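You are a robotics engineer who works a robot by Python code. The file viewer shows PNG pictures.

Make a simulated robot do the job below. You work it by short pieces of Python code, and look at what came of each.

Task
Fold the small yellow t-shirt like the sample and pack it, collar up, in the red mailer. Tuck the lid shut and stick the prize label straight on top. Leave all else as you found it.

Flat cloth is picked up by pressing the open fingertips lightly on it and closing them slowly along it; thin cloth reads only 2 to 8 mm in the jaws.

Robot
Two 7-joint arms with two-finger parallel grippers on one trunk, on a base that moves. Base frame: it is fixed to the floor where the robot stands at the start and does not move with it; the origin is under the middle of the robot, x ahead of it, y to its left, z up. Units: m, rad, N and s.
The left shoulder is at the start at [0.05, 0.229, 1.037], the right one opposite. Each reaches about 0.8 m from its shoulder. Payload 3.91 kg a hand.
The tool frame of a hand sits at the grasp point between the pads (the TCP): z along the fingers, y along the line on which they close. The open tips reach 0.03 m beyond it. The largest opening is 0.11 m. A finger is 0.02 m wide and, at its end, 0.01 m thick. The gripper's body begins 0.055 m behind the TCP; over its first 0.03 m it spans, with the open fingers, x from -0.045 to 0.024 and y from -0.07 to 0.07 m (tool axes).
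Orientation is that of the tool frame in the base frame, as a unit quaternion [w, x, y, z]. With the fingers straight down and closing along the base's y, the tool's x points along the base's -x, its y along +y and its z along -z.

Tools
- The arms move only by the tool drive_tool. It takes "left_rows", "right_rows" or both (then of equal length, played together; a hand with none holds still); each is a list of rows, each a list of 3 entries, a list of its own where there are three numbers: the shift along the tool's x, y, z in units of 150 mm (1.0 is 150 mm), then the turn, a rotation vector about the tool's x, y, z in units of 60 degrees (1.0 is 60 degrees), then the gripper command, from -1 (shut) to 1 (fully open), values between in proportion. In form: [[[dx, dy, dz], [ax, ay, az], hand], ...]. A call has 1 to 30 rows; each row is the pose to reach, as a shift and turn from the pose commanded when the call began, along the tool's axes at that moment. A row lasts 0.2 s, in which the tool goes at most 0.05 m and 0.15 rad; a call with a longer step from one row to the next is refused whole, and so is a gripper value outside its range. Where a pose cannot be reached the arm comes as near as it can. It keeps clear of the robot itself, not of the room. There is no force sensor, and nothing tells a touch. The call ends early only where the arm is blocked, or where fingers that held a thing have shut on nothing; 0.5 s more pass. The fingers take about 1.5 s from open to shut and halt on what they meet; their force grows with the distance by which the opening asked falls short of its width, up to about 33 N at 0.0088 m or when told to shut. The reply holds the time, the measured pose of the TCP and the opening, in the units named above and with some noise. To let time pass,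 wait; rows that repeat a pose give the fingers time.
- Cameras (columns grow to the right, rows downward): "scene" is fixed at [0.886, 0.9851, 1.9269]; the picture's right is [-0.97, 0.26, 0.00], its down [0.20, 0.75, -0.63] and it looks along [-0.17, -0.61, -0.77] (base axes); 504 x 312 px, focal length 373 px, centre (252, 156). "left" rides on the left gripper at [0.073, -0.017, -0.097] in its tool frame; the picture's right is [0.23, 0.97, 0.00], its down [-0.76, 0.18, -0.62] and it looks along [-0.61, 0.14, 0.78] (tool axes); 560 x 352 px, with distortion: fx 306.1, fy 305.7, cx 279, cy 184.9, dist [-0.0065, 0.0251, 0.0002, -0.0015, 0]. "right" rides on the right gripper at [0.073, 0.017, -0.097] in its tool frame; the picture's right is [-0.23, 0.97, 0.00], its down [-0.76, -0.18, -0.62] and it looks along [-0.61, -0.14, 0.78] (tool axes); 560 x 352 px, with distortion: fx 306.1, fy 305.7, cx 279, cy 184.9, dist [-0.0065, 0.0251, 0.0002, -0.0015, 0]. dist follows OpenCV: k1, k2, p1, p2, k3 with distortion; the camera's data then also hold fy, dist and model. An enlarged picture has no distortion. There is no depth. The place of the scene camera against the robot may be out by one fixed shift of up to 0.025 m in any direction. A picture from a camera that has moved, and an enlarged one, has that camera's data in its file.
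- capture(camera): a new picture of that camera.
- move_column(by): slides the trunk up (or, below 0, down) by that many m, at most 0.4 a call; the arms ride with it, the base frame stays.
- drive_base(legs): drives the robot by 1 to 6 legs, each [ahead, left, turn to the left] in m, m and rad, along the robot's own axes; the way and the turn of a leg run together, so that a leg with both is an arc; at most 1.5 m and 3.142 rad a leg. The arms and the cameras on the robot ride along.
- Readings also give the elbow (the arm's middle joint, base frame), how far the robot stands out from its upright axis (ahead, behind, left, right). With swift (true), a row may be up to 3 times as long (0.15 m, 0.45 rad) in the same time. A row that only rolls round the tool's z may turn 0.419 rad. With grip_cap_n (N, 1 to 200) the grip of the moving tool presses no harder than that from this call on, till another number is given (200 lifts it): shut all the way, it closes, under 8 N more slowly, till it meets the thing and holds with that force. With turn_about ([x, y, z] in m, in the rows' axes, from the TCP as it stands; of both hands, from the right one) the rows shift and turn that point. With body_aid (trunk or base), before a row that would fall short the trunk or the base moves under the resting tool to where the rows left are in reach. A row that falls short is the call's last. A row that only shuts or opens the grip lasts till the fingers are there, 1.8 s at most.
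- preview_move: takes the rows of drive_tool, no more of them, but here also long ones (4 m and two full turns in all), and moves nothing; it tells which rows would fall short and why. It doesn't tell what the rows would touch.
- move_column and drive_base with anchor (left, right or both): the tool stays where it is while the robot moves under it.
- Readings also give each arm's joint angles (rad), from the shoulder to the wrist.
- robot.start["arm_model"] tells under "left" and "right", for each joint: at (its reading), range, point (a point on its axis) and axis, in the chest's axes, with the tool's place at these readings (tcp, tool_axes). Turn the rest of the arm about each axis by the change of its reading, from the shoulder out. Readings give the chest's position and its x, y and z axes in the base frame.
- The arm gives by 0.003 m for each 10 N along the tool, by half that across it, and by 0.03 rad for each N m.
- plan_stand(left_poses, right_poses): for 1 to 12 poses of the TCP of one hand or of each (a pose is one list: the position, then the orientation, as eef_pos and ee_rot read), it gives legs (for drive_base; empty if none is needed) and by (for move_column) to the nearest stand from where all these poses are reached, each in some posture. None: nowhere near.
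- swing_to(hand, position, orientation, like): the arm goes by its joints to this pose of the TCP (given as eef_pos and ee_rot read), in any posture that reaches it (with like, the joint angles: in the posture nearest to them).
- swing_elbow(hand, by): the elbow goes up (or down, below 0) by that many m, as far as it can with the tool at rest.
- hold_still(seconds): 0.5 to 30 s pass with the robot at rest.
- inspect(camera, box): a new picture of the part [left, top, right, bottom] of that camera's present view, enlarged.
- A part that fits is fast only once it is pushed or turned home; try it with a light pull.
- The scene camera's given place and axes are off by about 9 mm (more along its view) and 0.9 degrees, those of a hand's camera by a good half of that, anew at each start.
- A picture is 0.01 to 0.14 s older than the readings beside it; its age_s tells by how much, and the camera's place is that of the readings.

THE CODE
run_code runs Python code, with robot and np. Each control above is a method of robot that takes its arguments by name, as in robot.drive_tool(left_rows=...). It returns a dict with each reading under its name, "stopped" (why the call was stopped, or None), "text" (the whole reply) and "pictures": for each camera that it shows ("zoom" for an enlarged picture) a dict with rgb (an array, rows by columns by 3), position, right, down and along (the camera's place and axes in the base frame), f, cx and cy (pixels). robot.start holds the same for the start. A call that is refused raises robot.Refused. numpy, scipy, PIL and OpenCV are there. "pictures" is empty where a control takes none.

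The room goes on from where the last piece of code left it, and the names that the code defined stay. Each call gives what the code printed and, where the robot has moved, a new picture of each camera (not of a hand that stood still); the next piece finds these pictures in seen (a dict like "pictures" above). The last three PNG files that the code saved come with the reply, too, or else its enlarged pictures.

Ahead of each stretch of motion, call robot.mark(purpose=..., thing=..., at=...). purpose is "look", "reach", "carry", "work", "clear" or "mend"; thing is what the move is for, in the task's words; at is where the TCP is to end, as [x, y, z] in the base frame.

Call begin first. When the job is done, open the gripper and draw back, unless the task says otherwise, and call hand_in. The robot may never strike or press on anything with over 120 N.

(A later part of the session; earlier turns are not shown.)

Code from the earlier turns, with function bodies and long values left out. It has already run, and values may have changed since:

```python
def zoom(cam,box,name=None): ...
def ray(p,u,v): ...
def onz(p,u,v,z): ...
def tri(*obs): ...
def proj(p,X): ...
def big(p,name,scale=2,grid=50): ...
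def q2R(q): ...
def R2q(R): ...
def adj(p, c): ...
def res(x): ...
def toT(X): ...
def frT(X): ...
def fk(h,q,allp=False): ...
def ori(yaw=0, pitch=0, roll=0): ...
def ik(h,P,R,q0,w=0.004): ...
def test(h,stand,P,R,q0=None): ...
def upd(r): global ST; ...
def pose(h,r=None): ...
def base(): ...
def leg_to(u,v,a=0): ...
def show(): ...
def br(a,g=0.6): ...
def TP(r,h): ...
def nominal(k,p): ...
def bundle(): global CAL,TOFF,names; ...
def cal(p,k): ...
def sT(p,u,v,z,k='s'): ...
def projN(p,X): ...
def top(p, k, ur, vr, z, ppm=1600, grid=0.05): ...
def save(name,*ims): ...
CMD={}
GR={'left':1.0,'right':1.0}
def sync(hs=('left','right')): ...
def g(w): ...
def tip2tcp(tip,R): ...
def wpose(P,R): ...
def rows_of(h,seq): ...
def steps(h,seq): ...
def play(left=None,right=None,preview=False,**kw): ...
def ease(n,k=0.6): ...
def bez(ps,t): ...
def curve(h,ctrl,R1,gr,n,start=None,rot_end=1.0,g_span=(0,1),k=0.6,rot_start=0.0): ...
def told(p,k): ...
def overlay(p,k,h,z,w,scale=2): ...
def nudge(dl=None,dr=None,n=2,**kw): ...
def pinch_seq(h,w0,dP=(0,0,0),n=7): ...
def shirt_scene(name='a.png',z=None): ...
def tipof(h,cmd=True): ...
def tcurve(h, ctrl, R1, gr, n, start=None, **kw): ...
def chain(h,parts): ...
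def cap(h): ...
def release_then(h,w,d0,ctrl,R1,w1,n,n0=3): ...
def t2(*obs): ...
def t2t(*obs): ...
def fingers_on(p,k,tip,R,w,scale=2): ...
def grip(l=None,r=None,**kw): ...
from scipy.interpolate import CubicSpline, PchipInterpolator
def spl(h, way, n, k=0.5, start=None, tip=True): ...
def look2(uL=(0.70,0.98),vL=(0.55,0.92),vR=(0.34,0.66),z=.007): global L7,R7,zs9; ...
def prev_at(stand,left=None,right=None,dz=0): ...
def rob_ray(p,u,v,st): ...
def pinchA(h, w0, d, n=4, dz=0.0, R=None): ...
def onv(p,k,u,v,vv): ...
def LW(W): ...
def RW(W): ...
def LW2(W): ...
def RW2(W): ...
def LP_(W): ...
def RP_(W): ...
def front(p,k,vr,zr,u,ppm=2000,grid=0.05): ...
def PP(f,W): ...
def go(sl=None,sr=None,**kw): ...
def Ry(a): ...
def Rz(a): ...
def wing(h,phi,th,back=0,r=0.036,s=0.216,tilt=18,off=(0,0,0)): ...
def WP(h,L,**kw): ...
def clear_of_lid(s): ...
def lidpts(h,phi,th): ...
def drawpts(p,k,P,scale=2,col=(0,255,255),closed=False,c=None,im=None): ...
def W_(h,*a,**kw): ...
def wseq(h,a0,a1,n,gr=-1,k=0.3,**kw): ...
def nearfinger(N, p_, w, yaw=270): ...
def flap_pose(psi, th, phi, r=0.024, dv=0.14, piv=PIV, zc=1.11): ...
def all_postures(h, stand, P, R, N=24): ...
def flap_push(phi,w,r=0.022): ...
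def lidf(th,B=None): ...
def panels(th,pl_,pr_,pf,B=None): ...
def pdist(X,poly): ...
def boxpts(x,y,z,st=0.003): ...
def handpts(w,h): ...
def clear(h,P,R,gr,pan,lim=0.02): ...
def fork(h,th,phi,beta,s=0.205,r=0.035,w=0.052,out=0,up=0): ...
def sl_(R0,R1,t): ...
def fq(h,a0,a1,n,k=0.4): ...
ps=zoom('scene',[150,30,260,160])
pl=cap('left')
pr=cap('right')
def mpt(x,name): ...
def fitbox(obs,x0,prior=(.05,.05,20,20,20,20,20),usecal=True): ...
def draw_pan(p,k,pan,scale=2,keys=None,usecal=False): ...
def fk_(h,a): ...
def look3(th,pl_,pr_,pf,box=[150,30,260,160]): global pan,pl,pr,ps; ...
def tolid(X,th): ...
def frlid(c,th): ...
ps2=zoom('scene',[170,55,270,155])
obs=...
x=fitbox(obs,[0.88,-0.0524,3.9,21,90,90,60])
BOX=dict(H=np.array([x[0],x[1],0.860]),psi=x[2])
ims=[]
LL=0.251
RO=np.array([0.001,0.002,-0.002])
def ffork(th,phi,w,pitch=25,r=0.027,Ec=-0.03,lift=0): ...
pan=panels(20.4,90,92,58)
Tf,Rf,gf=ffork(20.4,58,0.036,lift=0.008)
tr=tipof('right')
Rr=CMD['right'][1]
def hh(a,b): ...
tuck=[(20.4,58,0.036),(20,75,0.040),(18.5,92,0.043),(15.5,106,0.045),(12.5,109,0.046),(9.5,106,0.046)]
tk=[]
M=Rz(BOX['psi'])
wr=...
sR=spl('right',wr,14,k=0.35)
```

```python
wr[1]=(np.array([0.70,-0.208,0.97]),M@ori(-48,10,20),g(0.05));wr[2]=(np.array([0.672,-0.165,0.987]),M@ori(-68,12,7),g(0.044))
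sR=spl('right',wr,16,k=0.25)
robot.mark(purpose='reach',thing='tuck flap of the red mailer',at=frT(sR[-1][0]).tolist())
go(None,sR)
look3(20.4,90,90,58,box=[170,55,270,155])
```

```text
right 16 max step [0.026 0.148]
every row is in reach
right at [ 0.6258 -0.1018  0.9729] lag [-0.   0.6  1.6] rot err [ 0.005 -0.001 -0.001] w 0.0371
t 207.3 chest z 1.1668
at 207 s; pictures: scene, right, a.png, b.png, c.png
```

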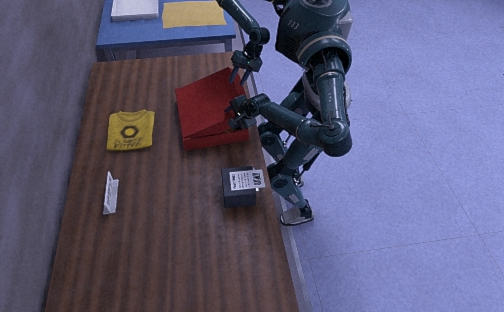

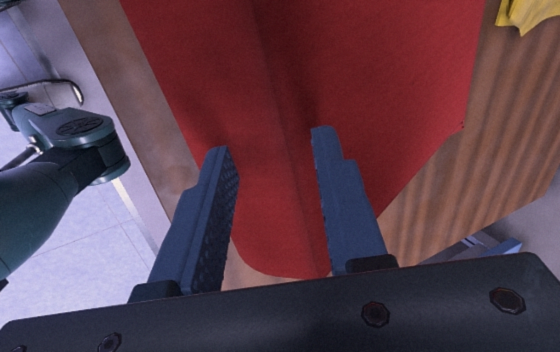

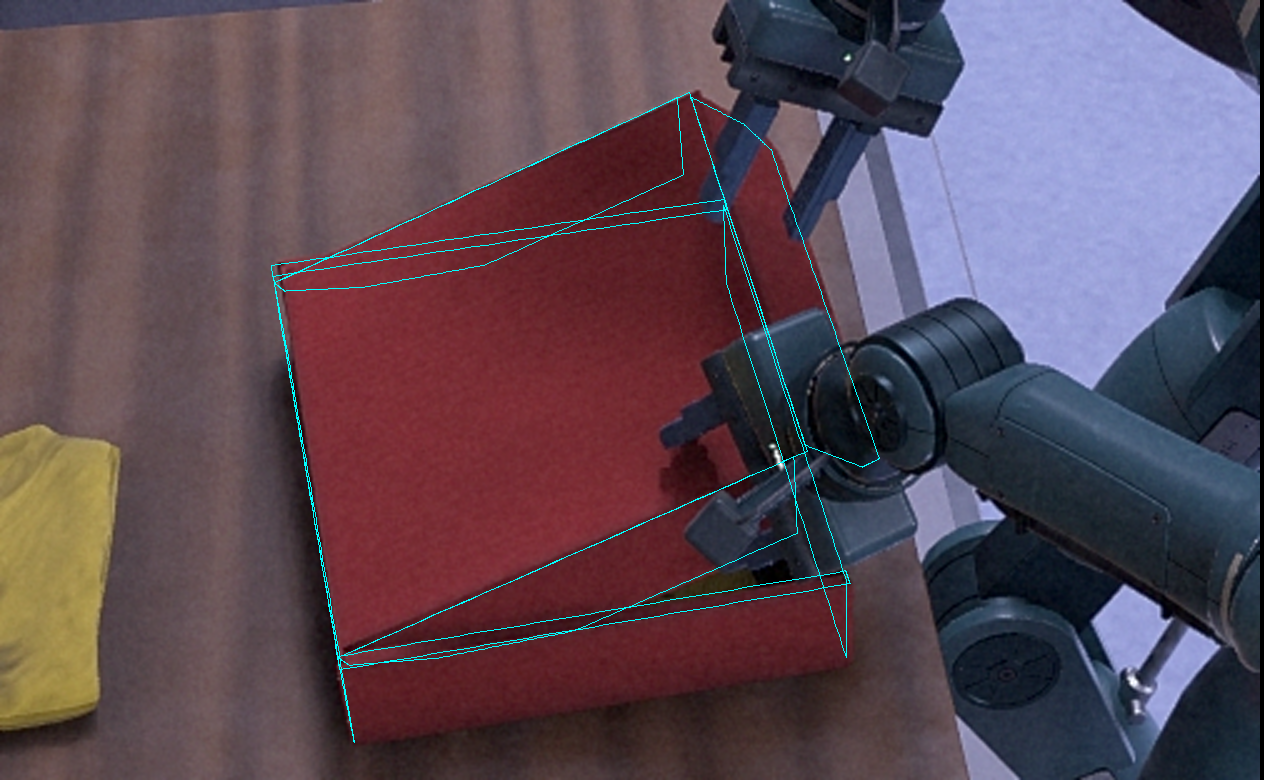

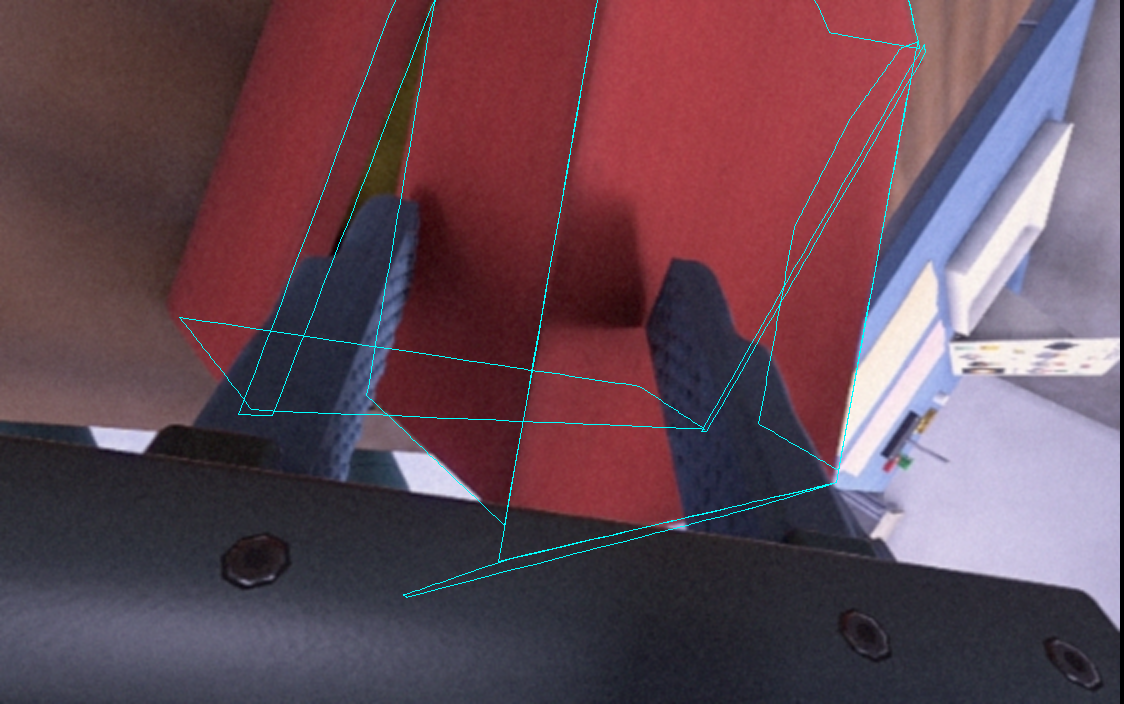

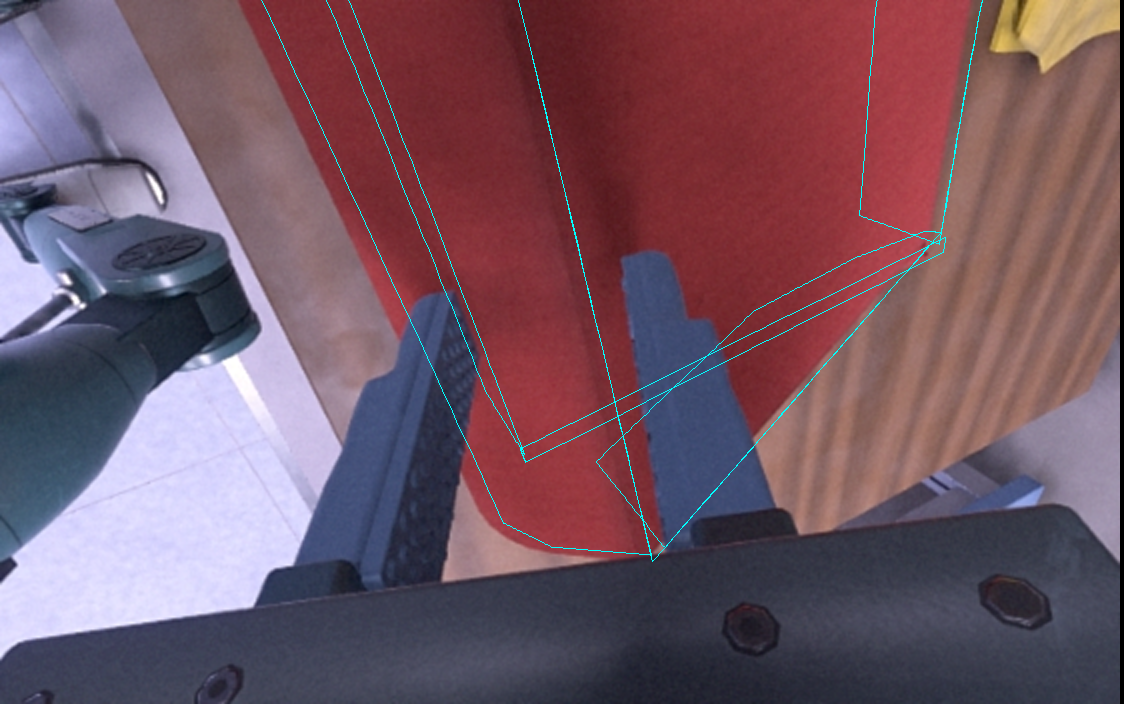

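```python
M=Rz(BOX['psi']);LO=np.array([-0.001,-0.002,0.003])
def bx(u,e,z): P=BOX['H']+Rz(BOX['psi'])@np.array([u,e,0]);return np.array([P[0],P[1],z])
tl=tipof('left');Rl=CMD['left'][1];Rb=M@ori(180,0)
wl=[(tl-Rl[:,2]*0.02+[0.004,0.003,0.006],sl_(Rl,Rb,0.08),g(0.058)),(np.array([0.745,0.085,0.962]),sl_(Rl,Rb,0.36),g(0.064)),(bx(-0.05,0.06,0.95),sl_(Rl,Rb,0.7),g(0.075)),(bx(0.018,-0.01,0.905),sl_(Rl,Rb,0.95),g(0.08)),(bx(0.023,-0.02,0.862),Rb,g(0.08)),(bx(0.018,-0.02,0.830)+LO,Rb,g(0.08))]
sL=spl('left',wl,17,k=0.4)
for i,a in enumerate(sL): print(i,clear('left',*a,pan,0.016),round(hh(a,(*CMD['right'],GR['right'])),3))
play(sL,None,preview=True);
```

```text
0 f+/lid:7 f-/wl:5 0.05
1 f+/lid:12 f-/wl:10 0.049
2 f-/wl:15 0.048
3  0.047
4  0.057
5  0.084
6  0.102
7  0.11
8  0.131
9  0.166
10  0.184
11  0.188
12 f+/lid:15 f+/rw:15 f-/lid:15 f-/rw:15 0.19
13 f+/lid:13 f+/rw:13 f-/lid:13 f-/rw:13 0.19
14 f+/lid:11 f+/rw:11 f-/lid:11 f-/rw:11 0.189
15 f+/lid:9 f+/rw:9 f-/lid:9 f-/rw:9 0.188
16 f+/lid:7 f+/rw:7 f-/lid:7 f-/rw:7 0.186
left 17 max step [0.06  0.122]
every row is in reach
at 207 s; pictures: scene
```

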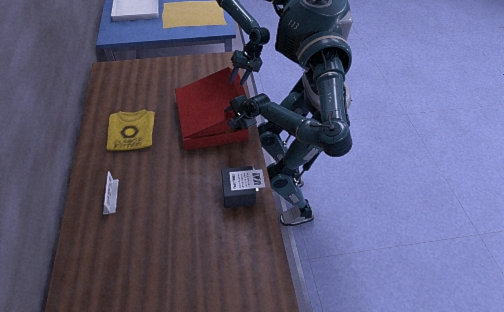

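```python
sL=spl('left',wl,20,k=0.25)
robot.mark(purpose='reach',thing='rear wall of the red mailer, to steady it',at=frT(sL[-1][0]).tolist())
go(sL,None)
look3(20.4,90,90,58,box=[155,55,270,155])
```

```text
left 20 max step [0.047 0.097]
every row is in reach
left at [ 0.8977 -0.074   0.8635] lag [-1.  -1.5  0.5] rot err [-0.004 -0.004 -0.003] w 0.0809
t 211.8 chest z 1.1667
at 212 s; pictures: scene, left, a.png, b.png, c.png
```

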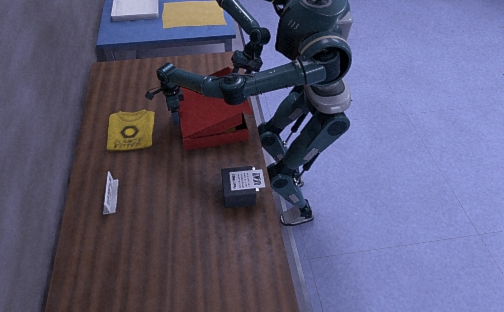

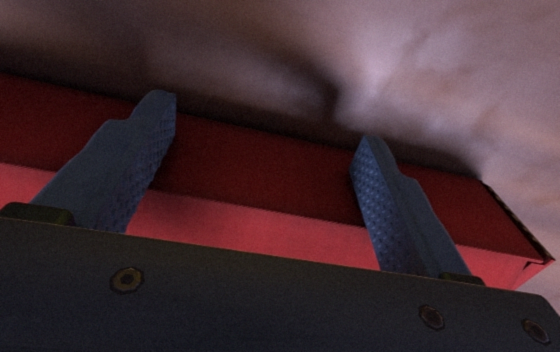

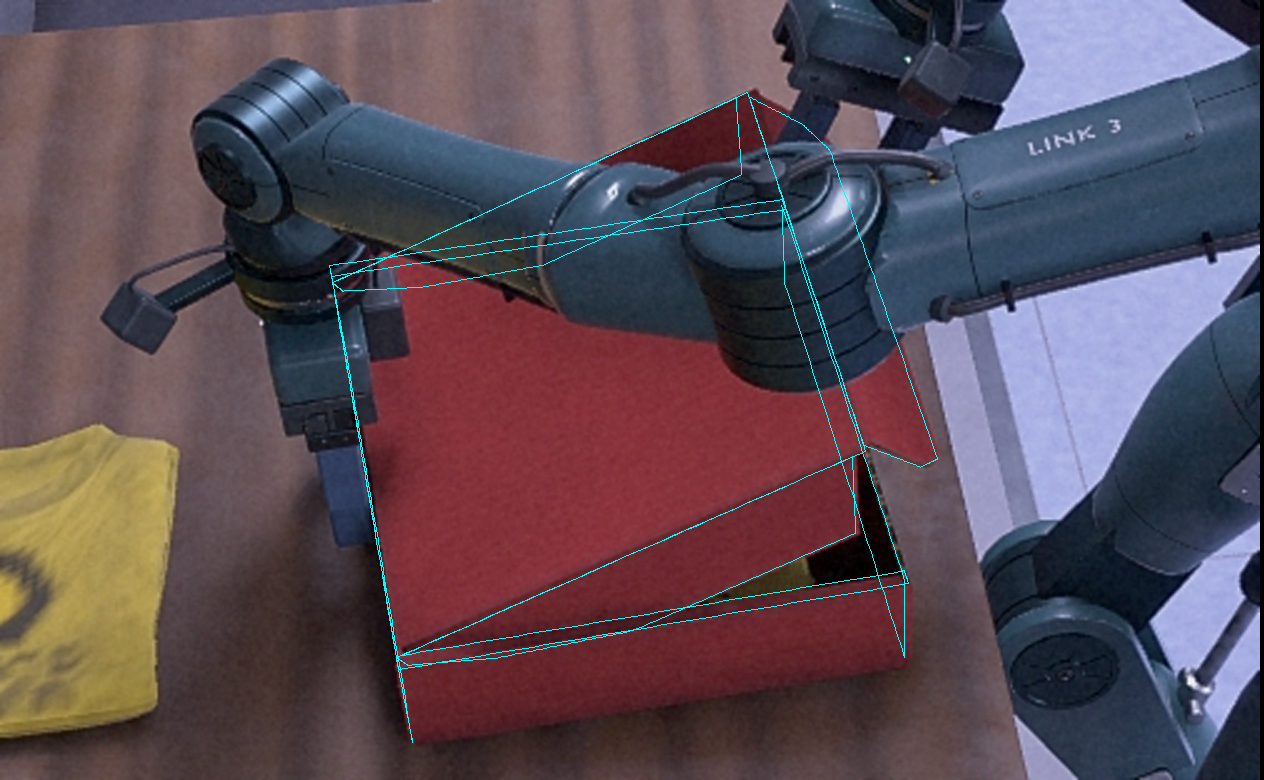

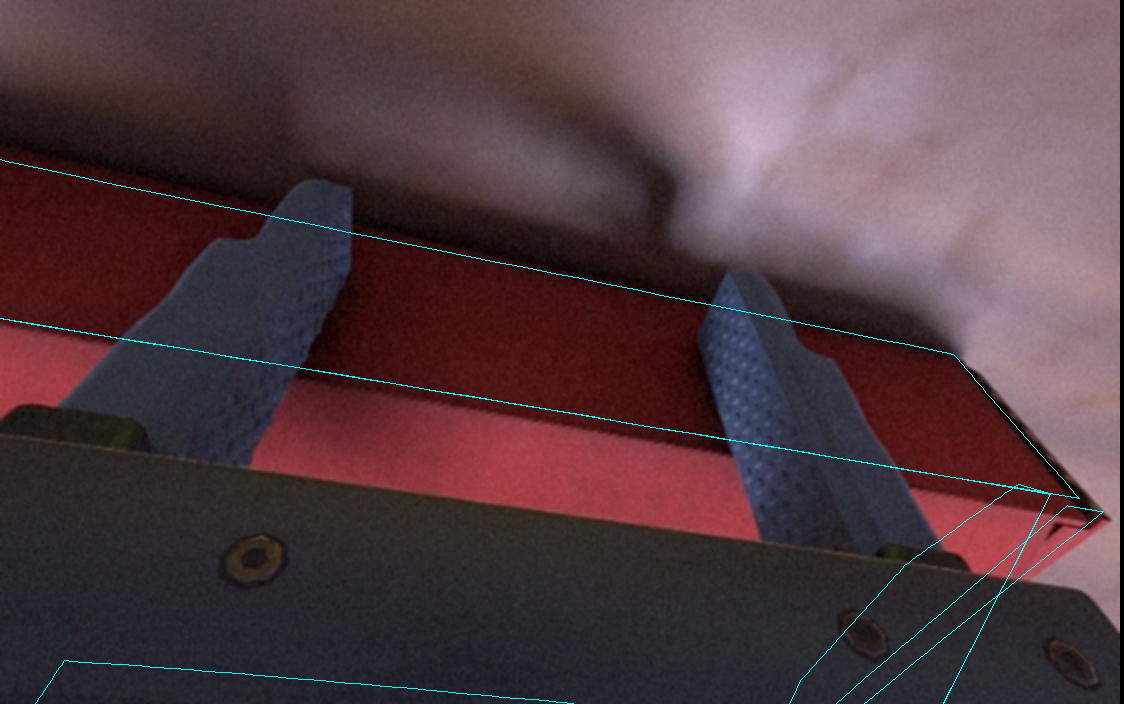

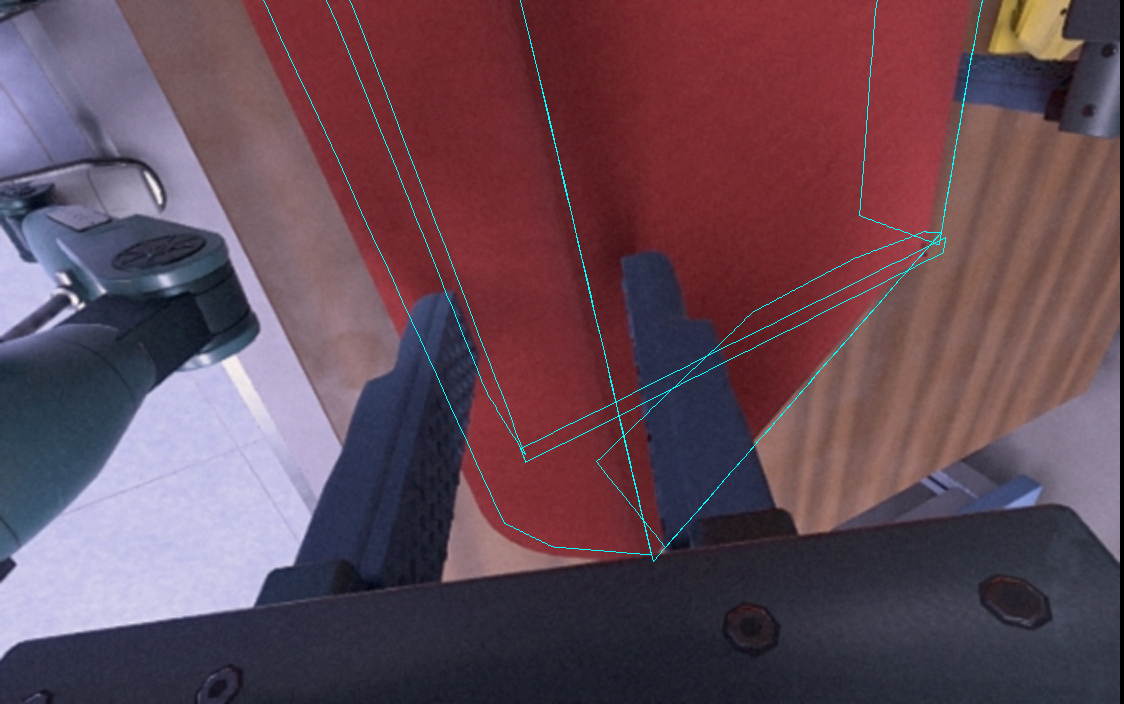

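```python
def tkq(pts,n,k=0.4,**kw):
    pts=np.array(pts,float);cs=PchipInterpolator(np.linspace(0,1,len(pts)),pts);out=[]
    for e in np.clip(ease(n,k),0,1):
        th,ph,w,lf=cs(e);T,R,gg=ffork(th,ph,w,lift=lf,**kw);out.append((tip2tcp(T,R),R,gg))
    return out
sR=tkq([(20.4,58,0.036,0.008),(20.4,62,0.037,0),(20.2,77,0.040,0),(18.8,93,0.043,0),(15.5,107,0.046,0)],10)
P,R=CMD['left'];d=Rz(BOX['psi'])@np.array([-0.005,0,0])
sL=[(P+d*min(1,(i+1)/2),R,GR['left']) for i in range(10)]
robot.mark(purpose='work',thing='tuck flap of the red mailer',at=frT(sR[-1][0]).tolist())
go(sL,sR)
look3(15.5,90,90,107,box=[200,95,265,155])
```

```text
left 10 max step [0.003 0.   ]
right 10 max step [0.006 0.   ]
every row is in reach
left at [ 0.8946 -0.0735  0.8646] lag [ 0.9 -0.6  1.6] rot err [-0.002 -0.002 -0.011] w 0.0809
right at [ 0.6461 -0.1002  0.9365] lag [-3.9  0.2  1.5] rot err [-0.001  0.012 -0.001] w 0.0449
t 214.2 chest z 1.1667
at 214 s; pictures: scene, right, left, a.png, b.png, c.png
```

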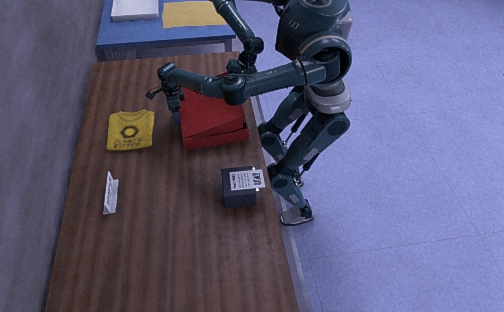

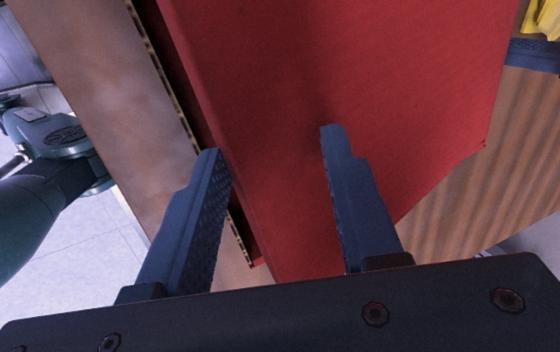

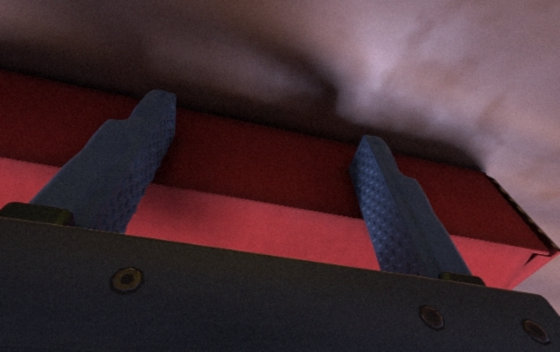

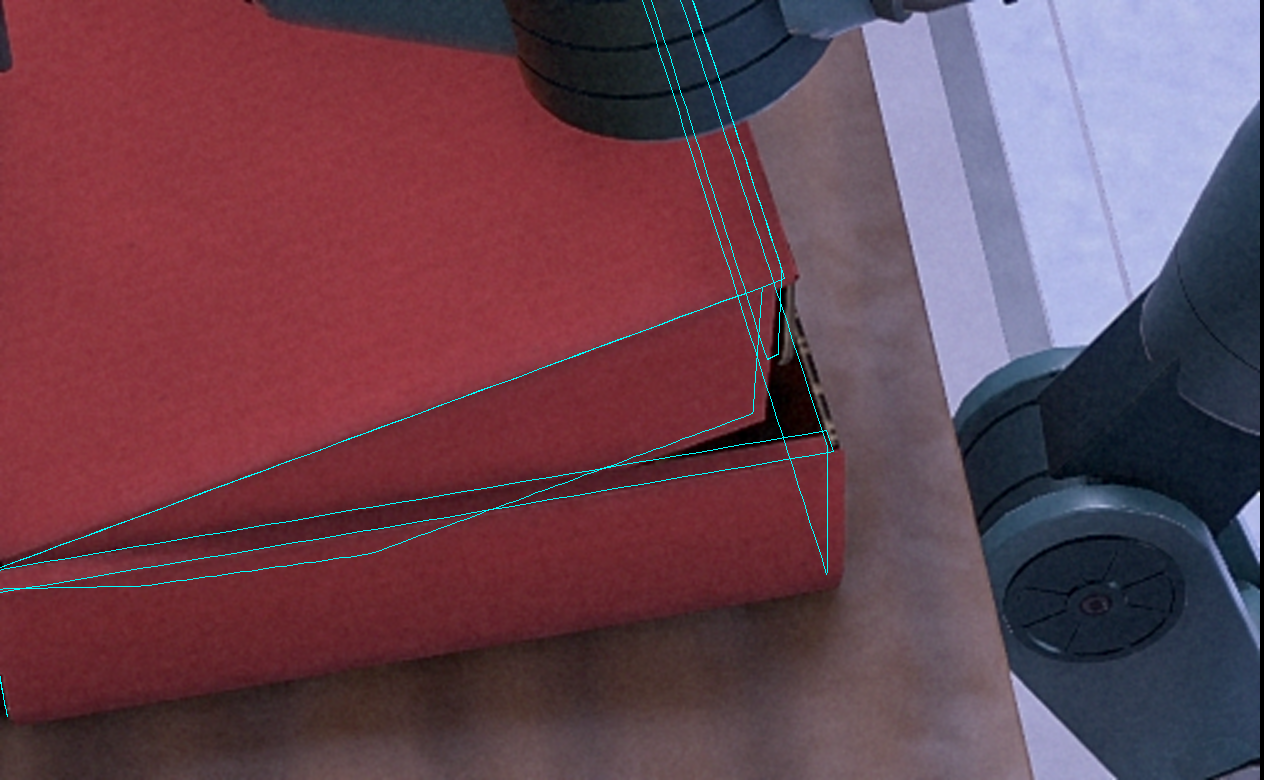

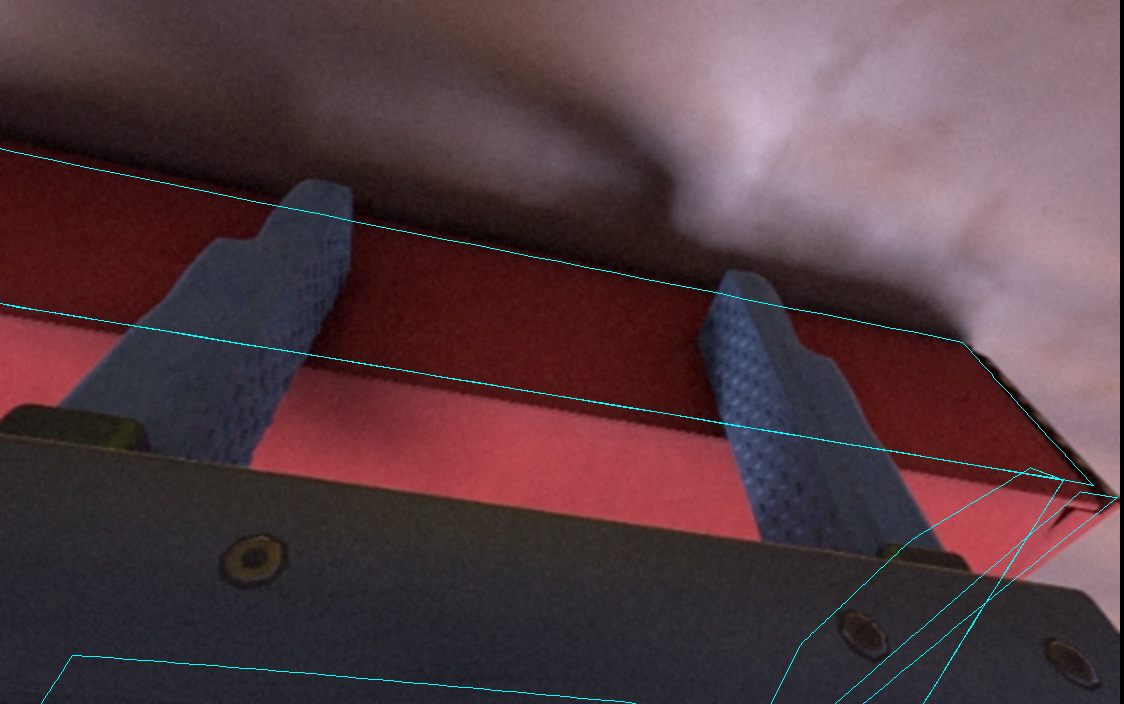

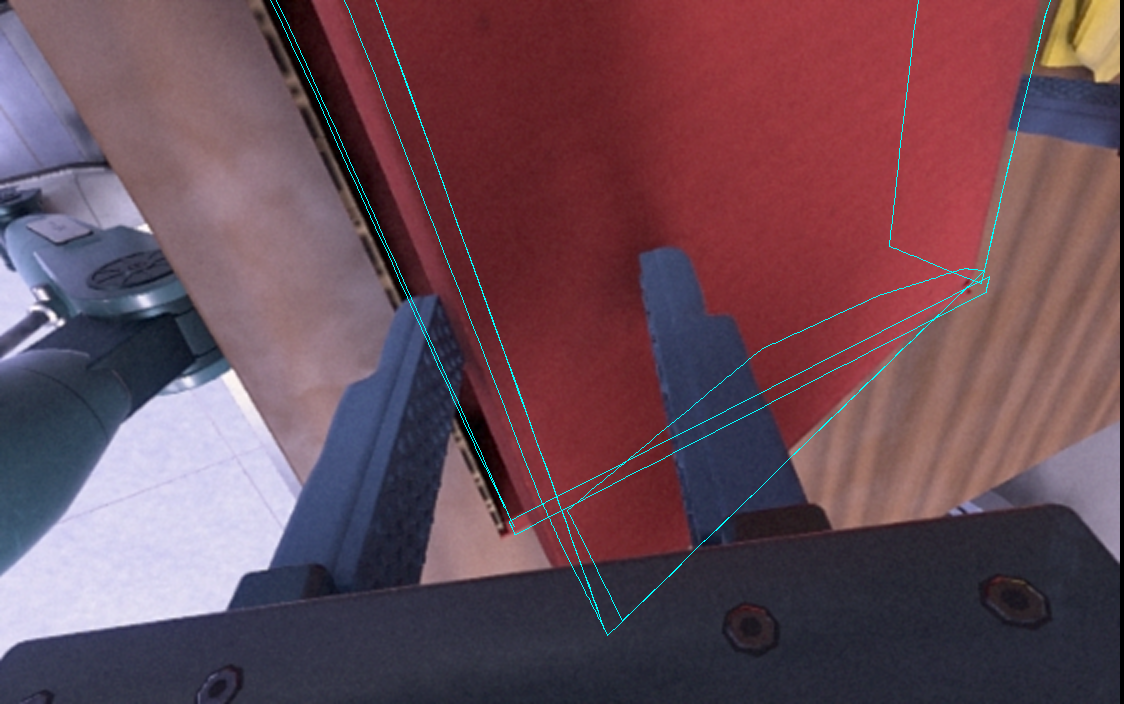

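```python
sR=tkq([(15.5,107,0.046,0),(12.5,108.5,0.046,0),(9.0,103,0.046,0)],5,k=0.3)
robot.mark(purpose='work',thing='tuck flap of the red mailer',at=frT(sR[-1][0]).tolist())
go(None,sR)
look3(9,90,90,103,box=[200,95,265,155])
big(pr,'c.png');big(ps,'a.png',2.5,0)
```

```text
right 5 max step [0.007 0.   ]
every row is in reach
right at [ 0.6426 -0.1003  0.9088] lag [-2.6  0.5  1.7] rot err [ 0.     0.009 -0.004] w 0.0452
t 215.5 chest z 1.1667
at 216 s; pictures: scene, right, b.png, c.png, a.png
```

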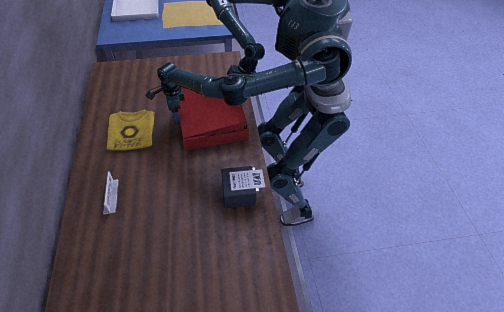

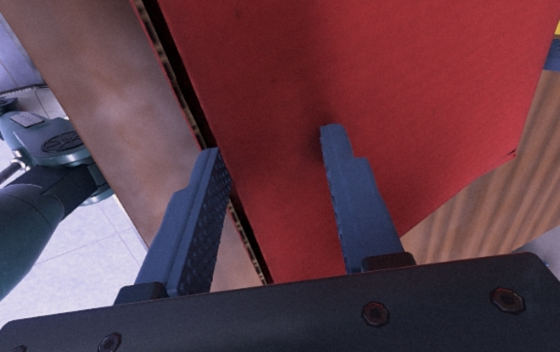

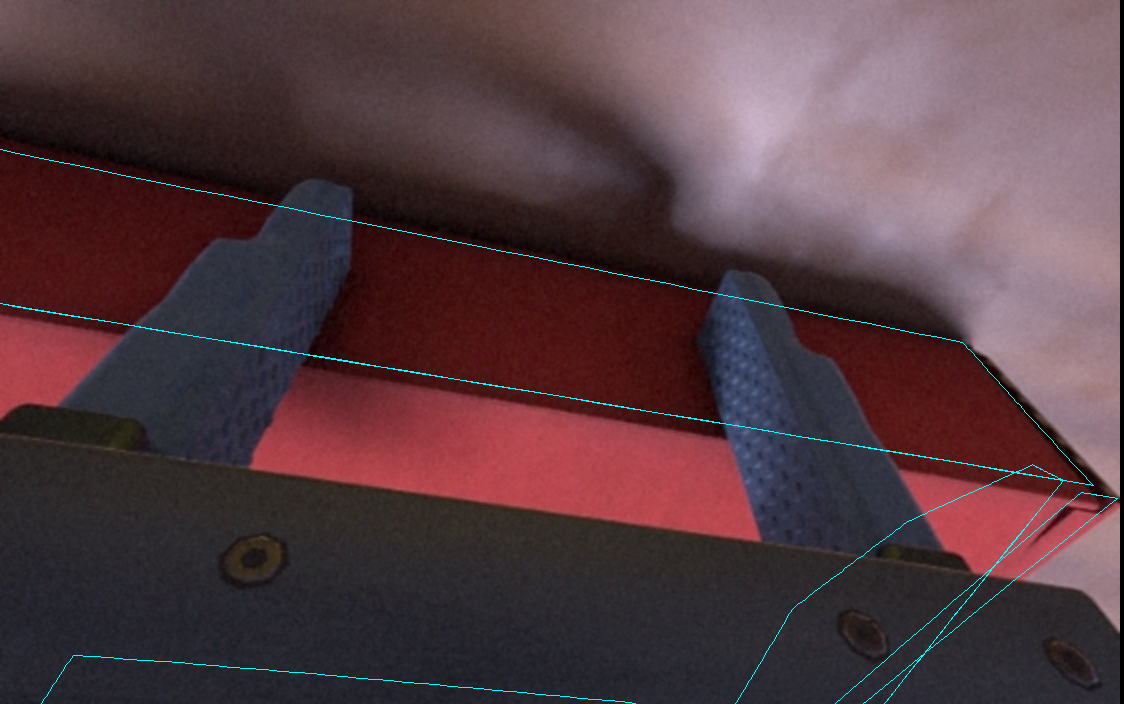

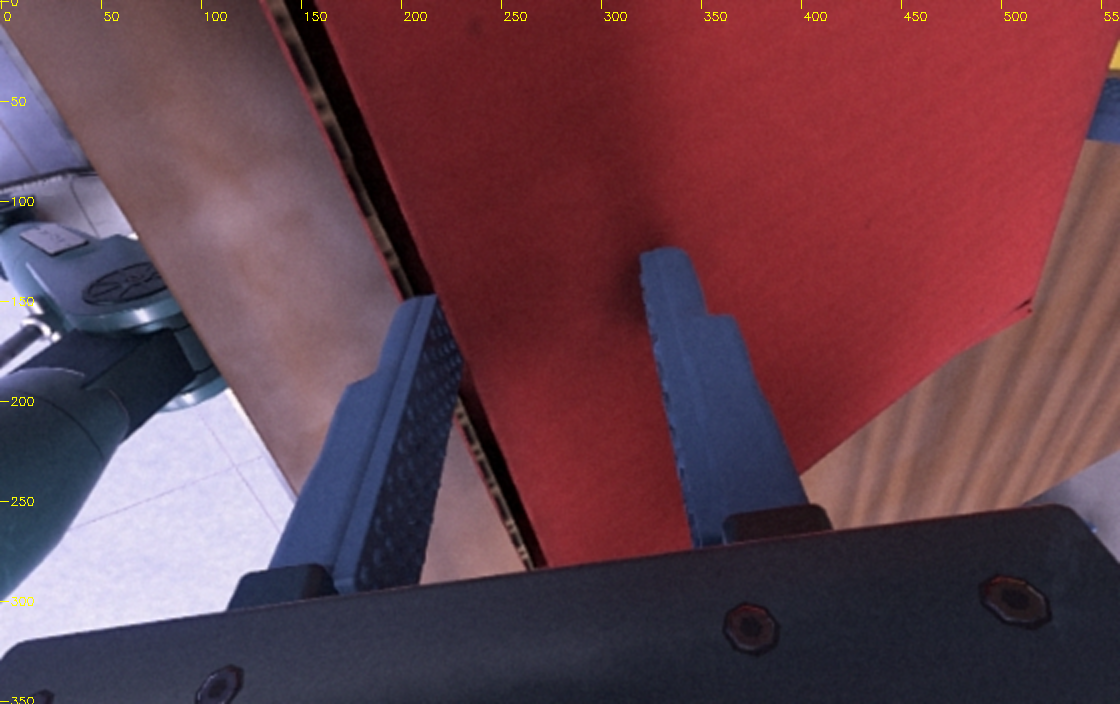

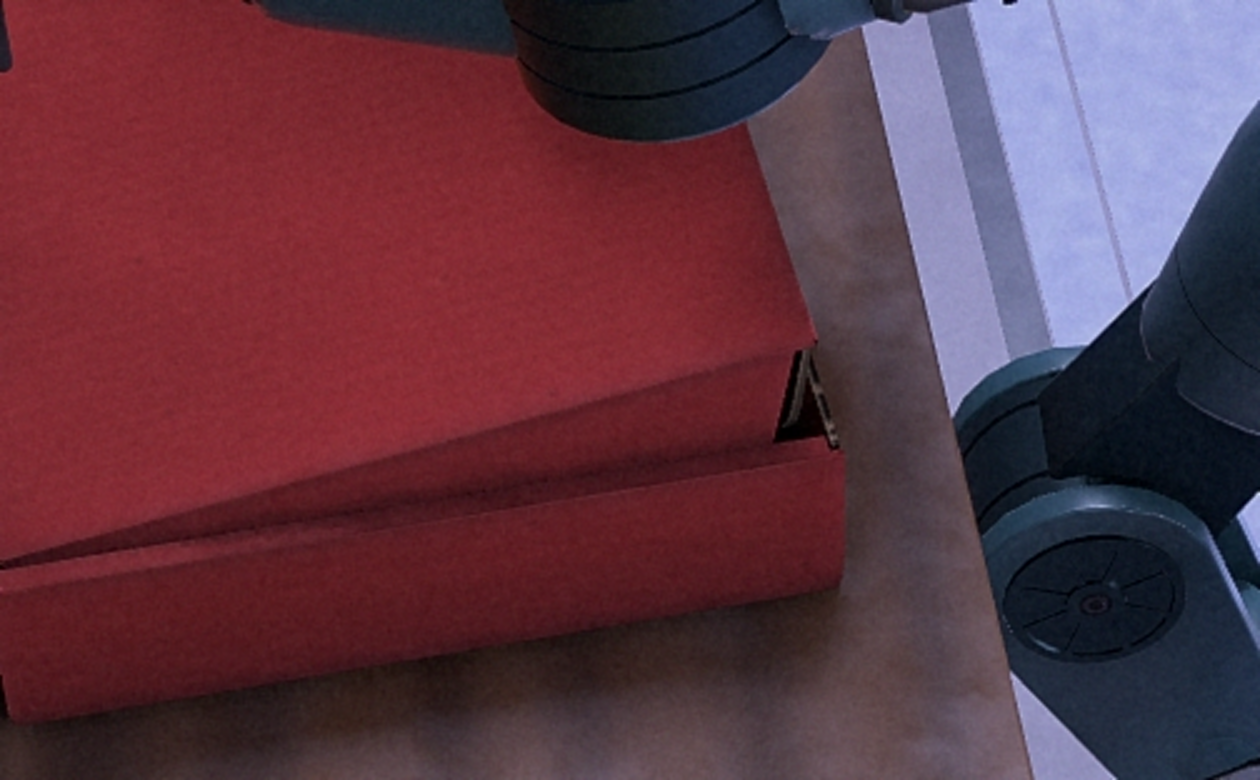

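```python
M=Rz(BOX['psi'])
def upfork(U,pitch,w):
    p=np.radians(pitch);R=M@ori(-90,pitch);T=U-M@np.array([np.cos(p),0,np.sin(p)])*w/2
    return tip2tcp(T,R),R,g(w)
U0=tipof('right')+M@np.array([np.cos(np.radians(25)),0,np.sin(np.radians(25))])*0.023;print(U0)
U1=U0+M@np.array([-0.004,0,0]);U1[2]=0.8585
sR=[upfork(U0+[-0.0005*i,0,0],p,w) for i,(p,w) in enumerate(((21,0.051),(16,0.058),(12,0.064)))]
sR+=[upfork(U0+[-0.001,0,0]+(U1-U0+[0.001,0,0])*e,10,0.068) for e in ease(6,0.5)]
for i,b in enumerate(sR): print(i,clear('right',b[0]-RO,b[1],b[2],{'fw':pan['fw']+[-0.003,0,0]},0.03))
robot.mark(purpose='work',thing='lid of the red mailer',at=frT(sR[-1][0]).tolist())
go(None,sR)
look3(0,90,90,90,box=[170,85,265,155])
big(pr,'c.png');big(ps,'a.png',2.5,0)
```

```text
[ 0.6786 -0.0979  0.8897]
0 f-/fw:10
1 f-/fw:15
2 f-/fw:21
3 f-/fw:23
4 f-/fw:21
5 f-/fw:19
6 f-/fw:20
7 f-/fw:20
8 f-/fw:21
right 9 max step [0.007 0.087]
every row is in reach
right at [ 0.6366 -0.1003  0.8848] lag [0.5 1.3 2.7] rot err [ 0.002 -0.002 -0.005] w 0.0684
t 217.6 chest z 1.1667
at 218 s; pictures: scene, right, b.png, c.png, a.png
```

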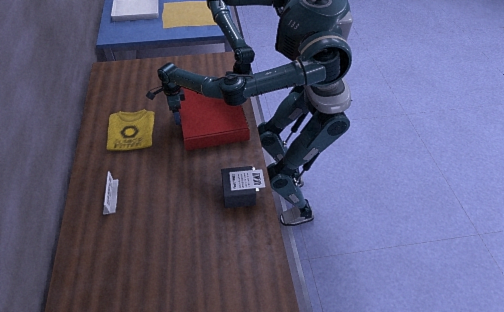

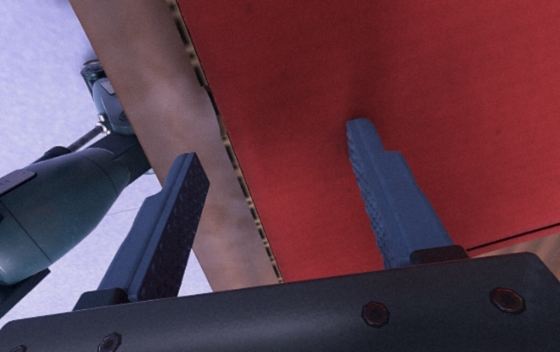

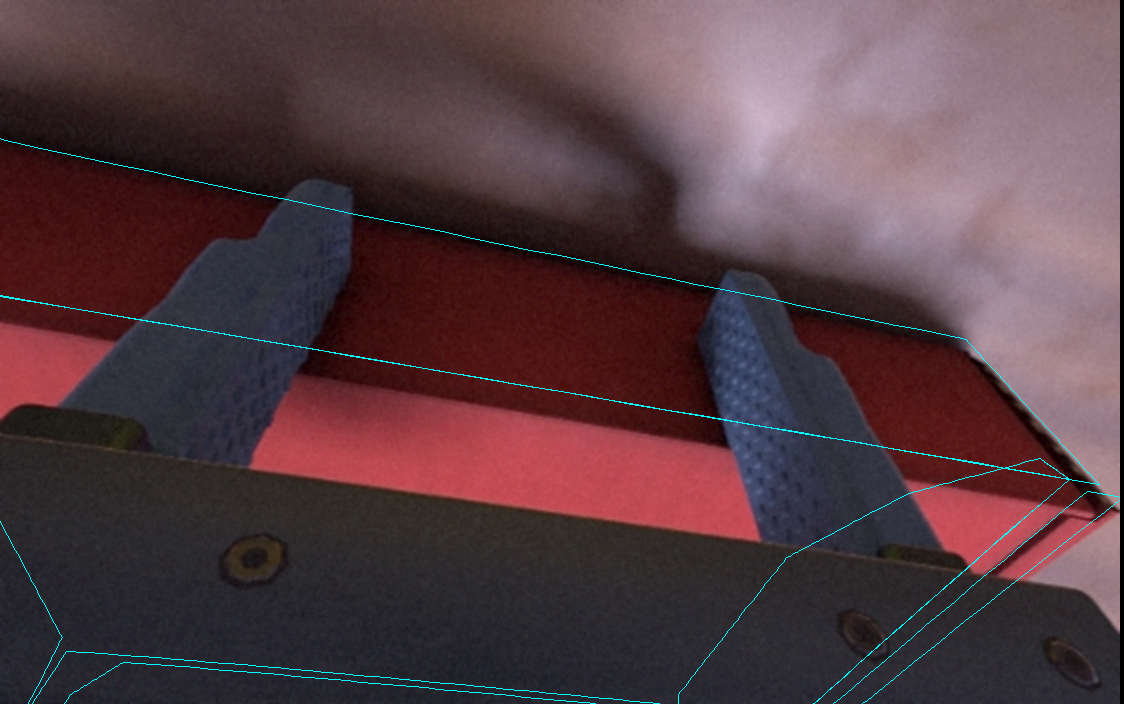

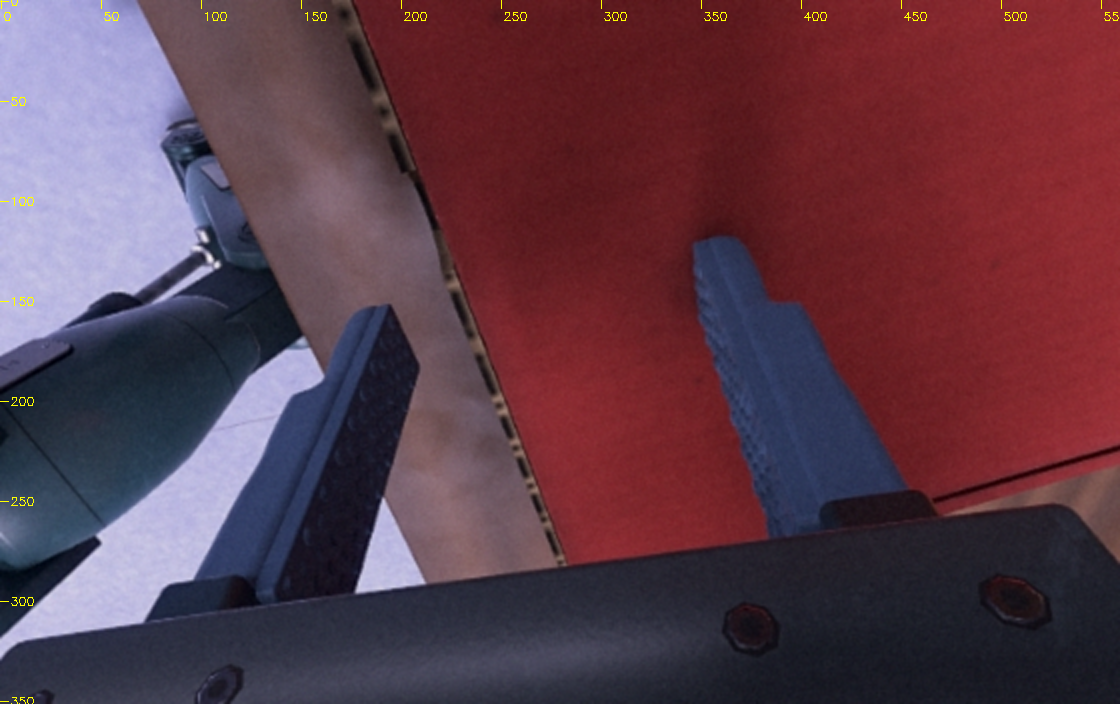

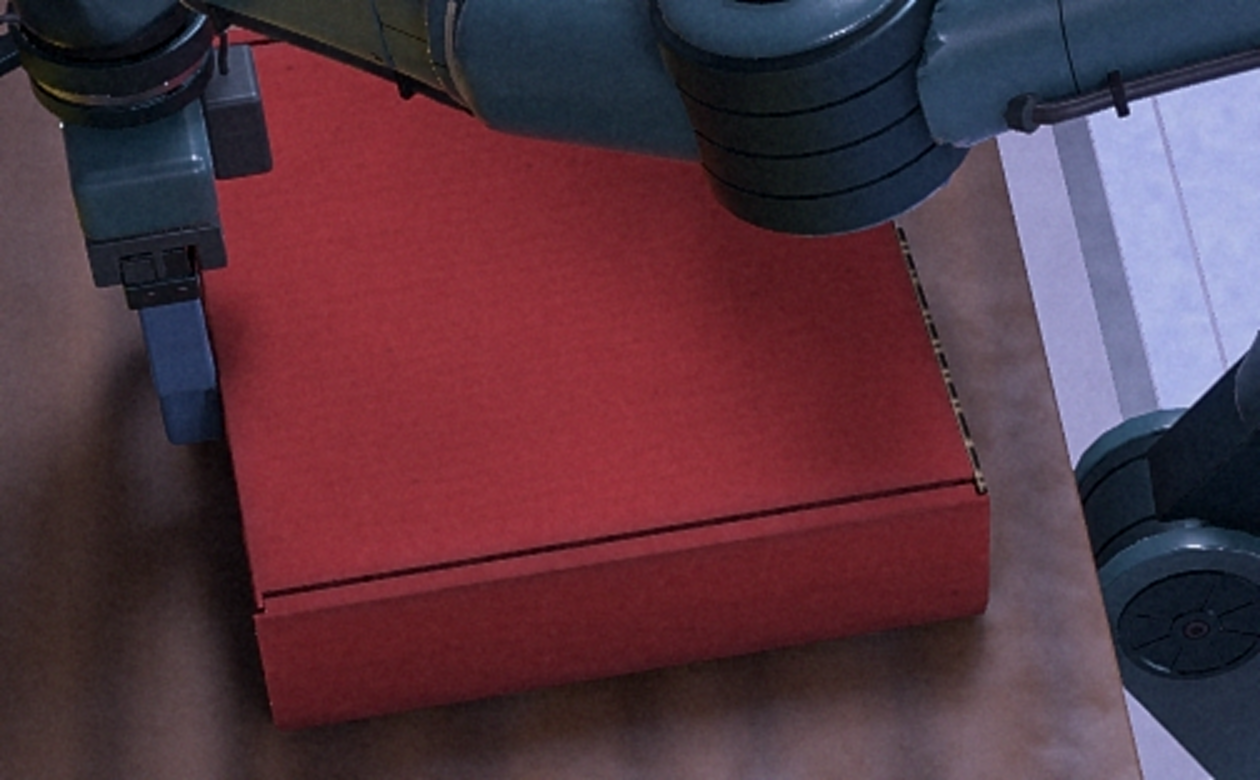

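```python
z1=zoom('scene',[232,120,256,142]);z2=zoom('scene',[205,160,280,212]);z3=zoom('right',[150,20,310,140])
big(z1,'a.png',2,0);big(z2,'b.png',2.5);big(z3,'c.png',2,0)
```

```text
at 218 s; pictures: a.png, b.png, c.png
```

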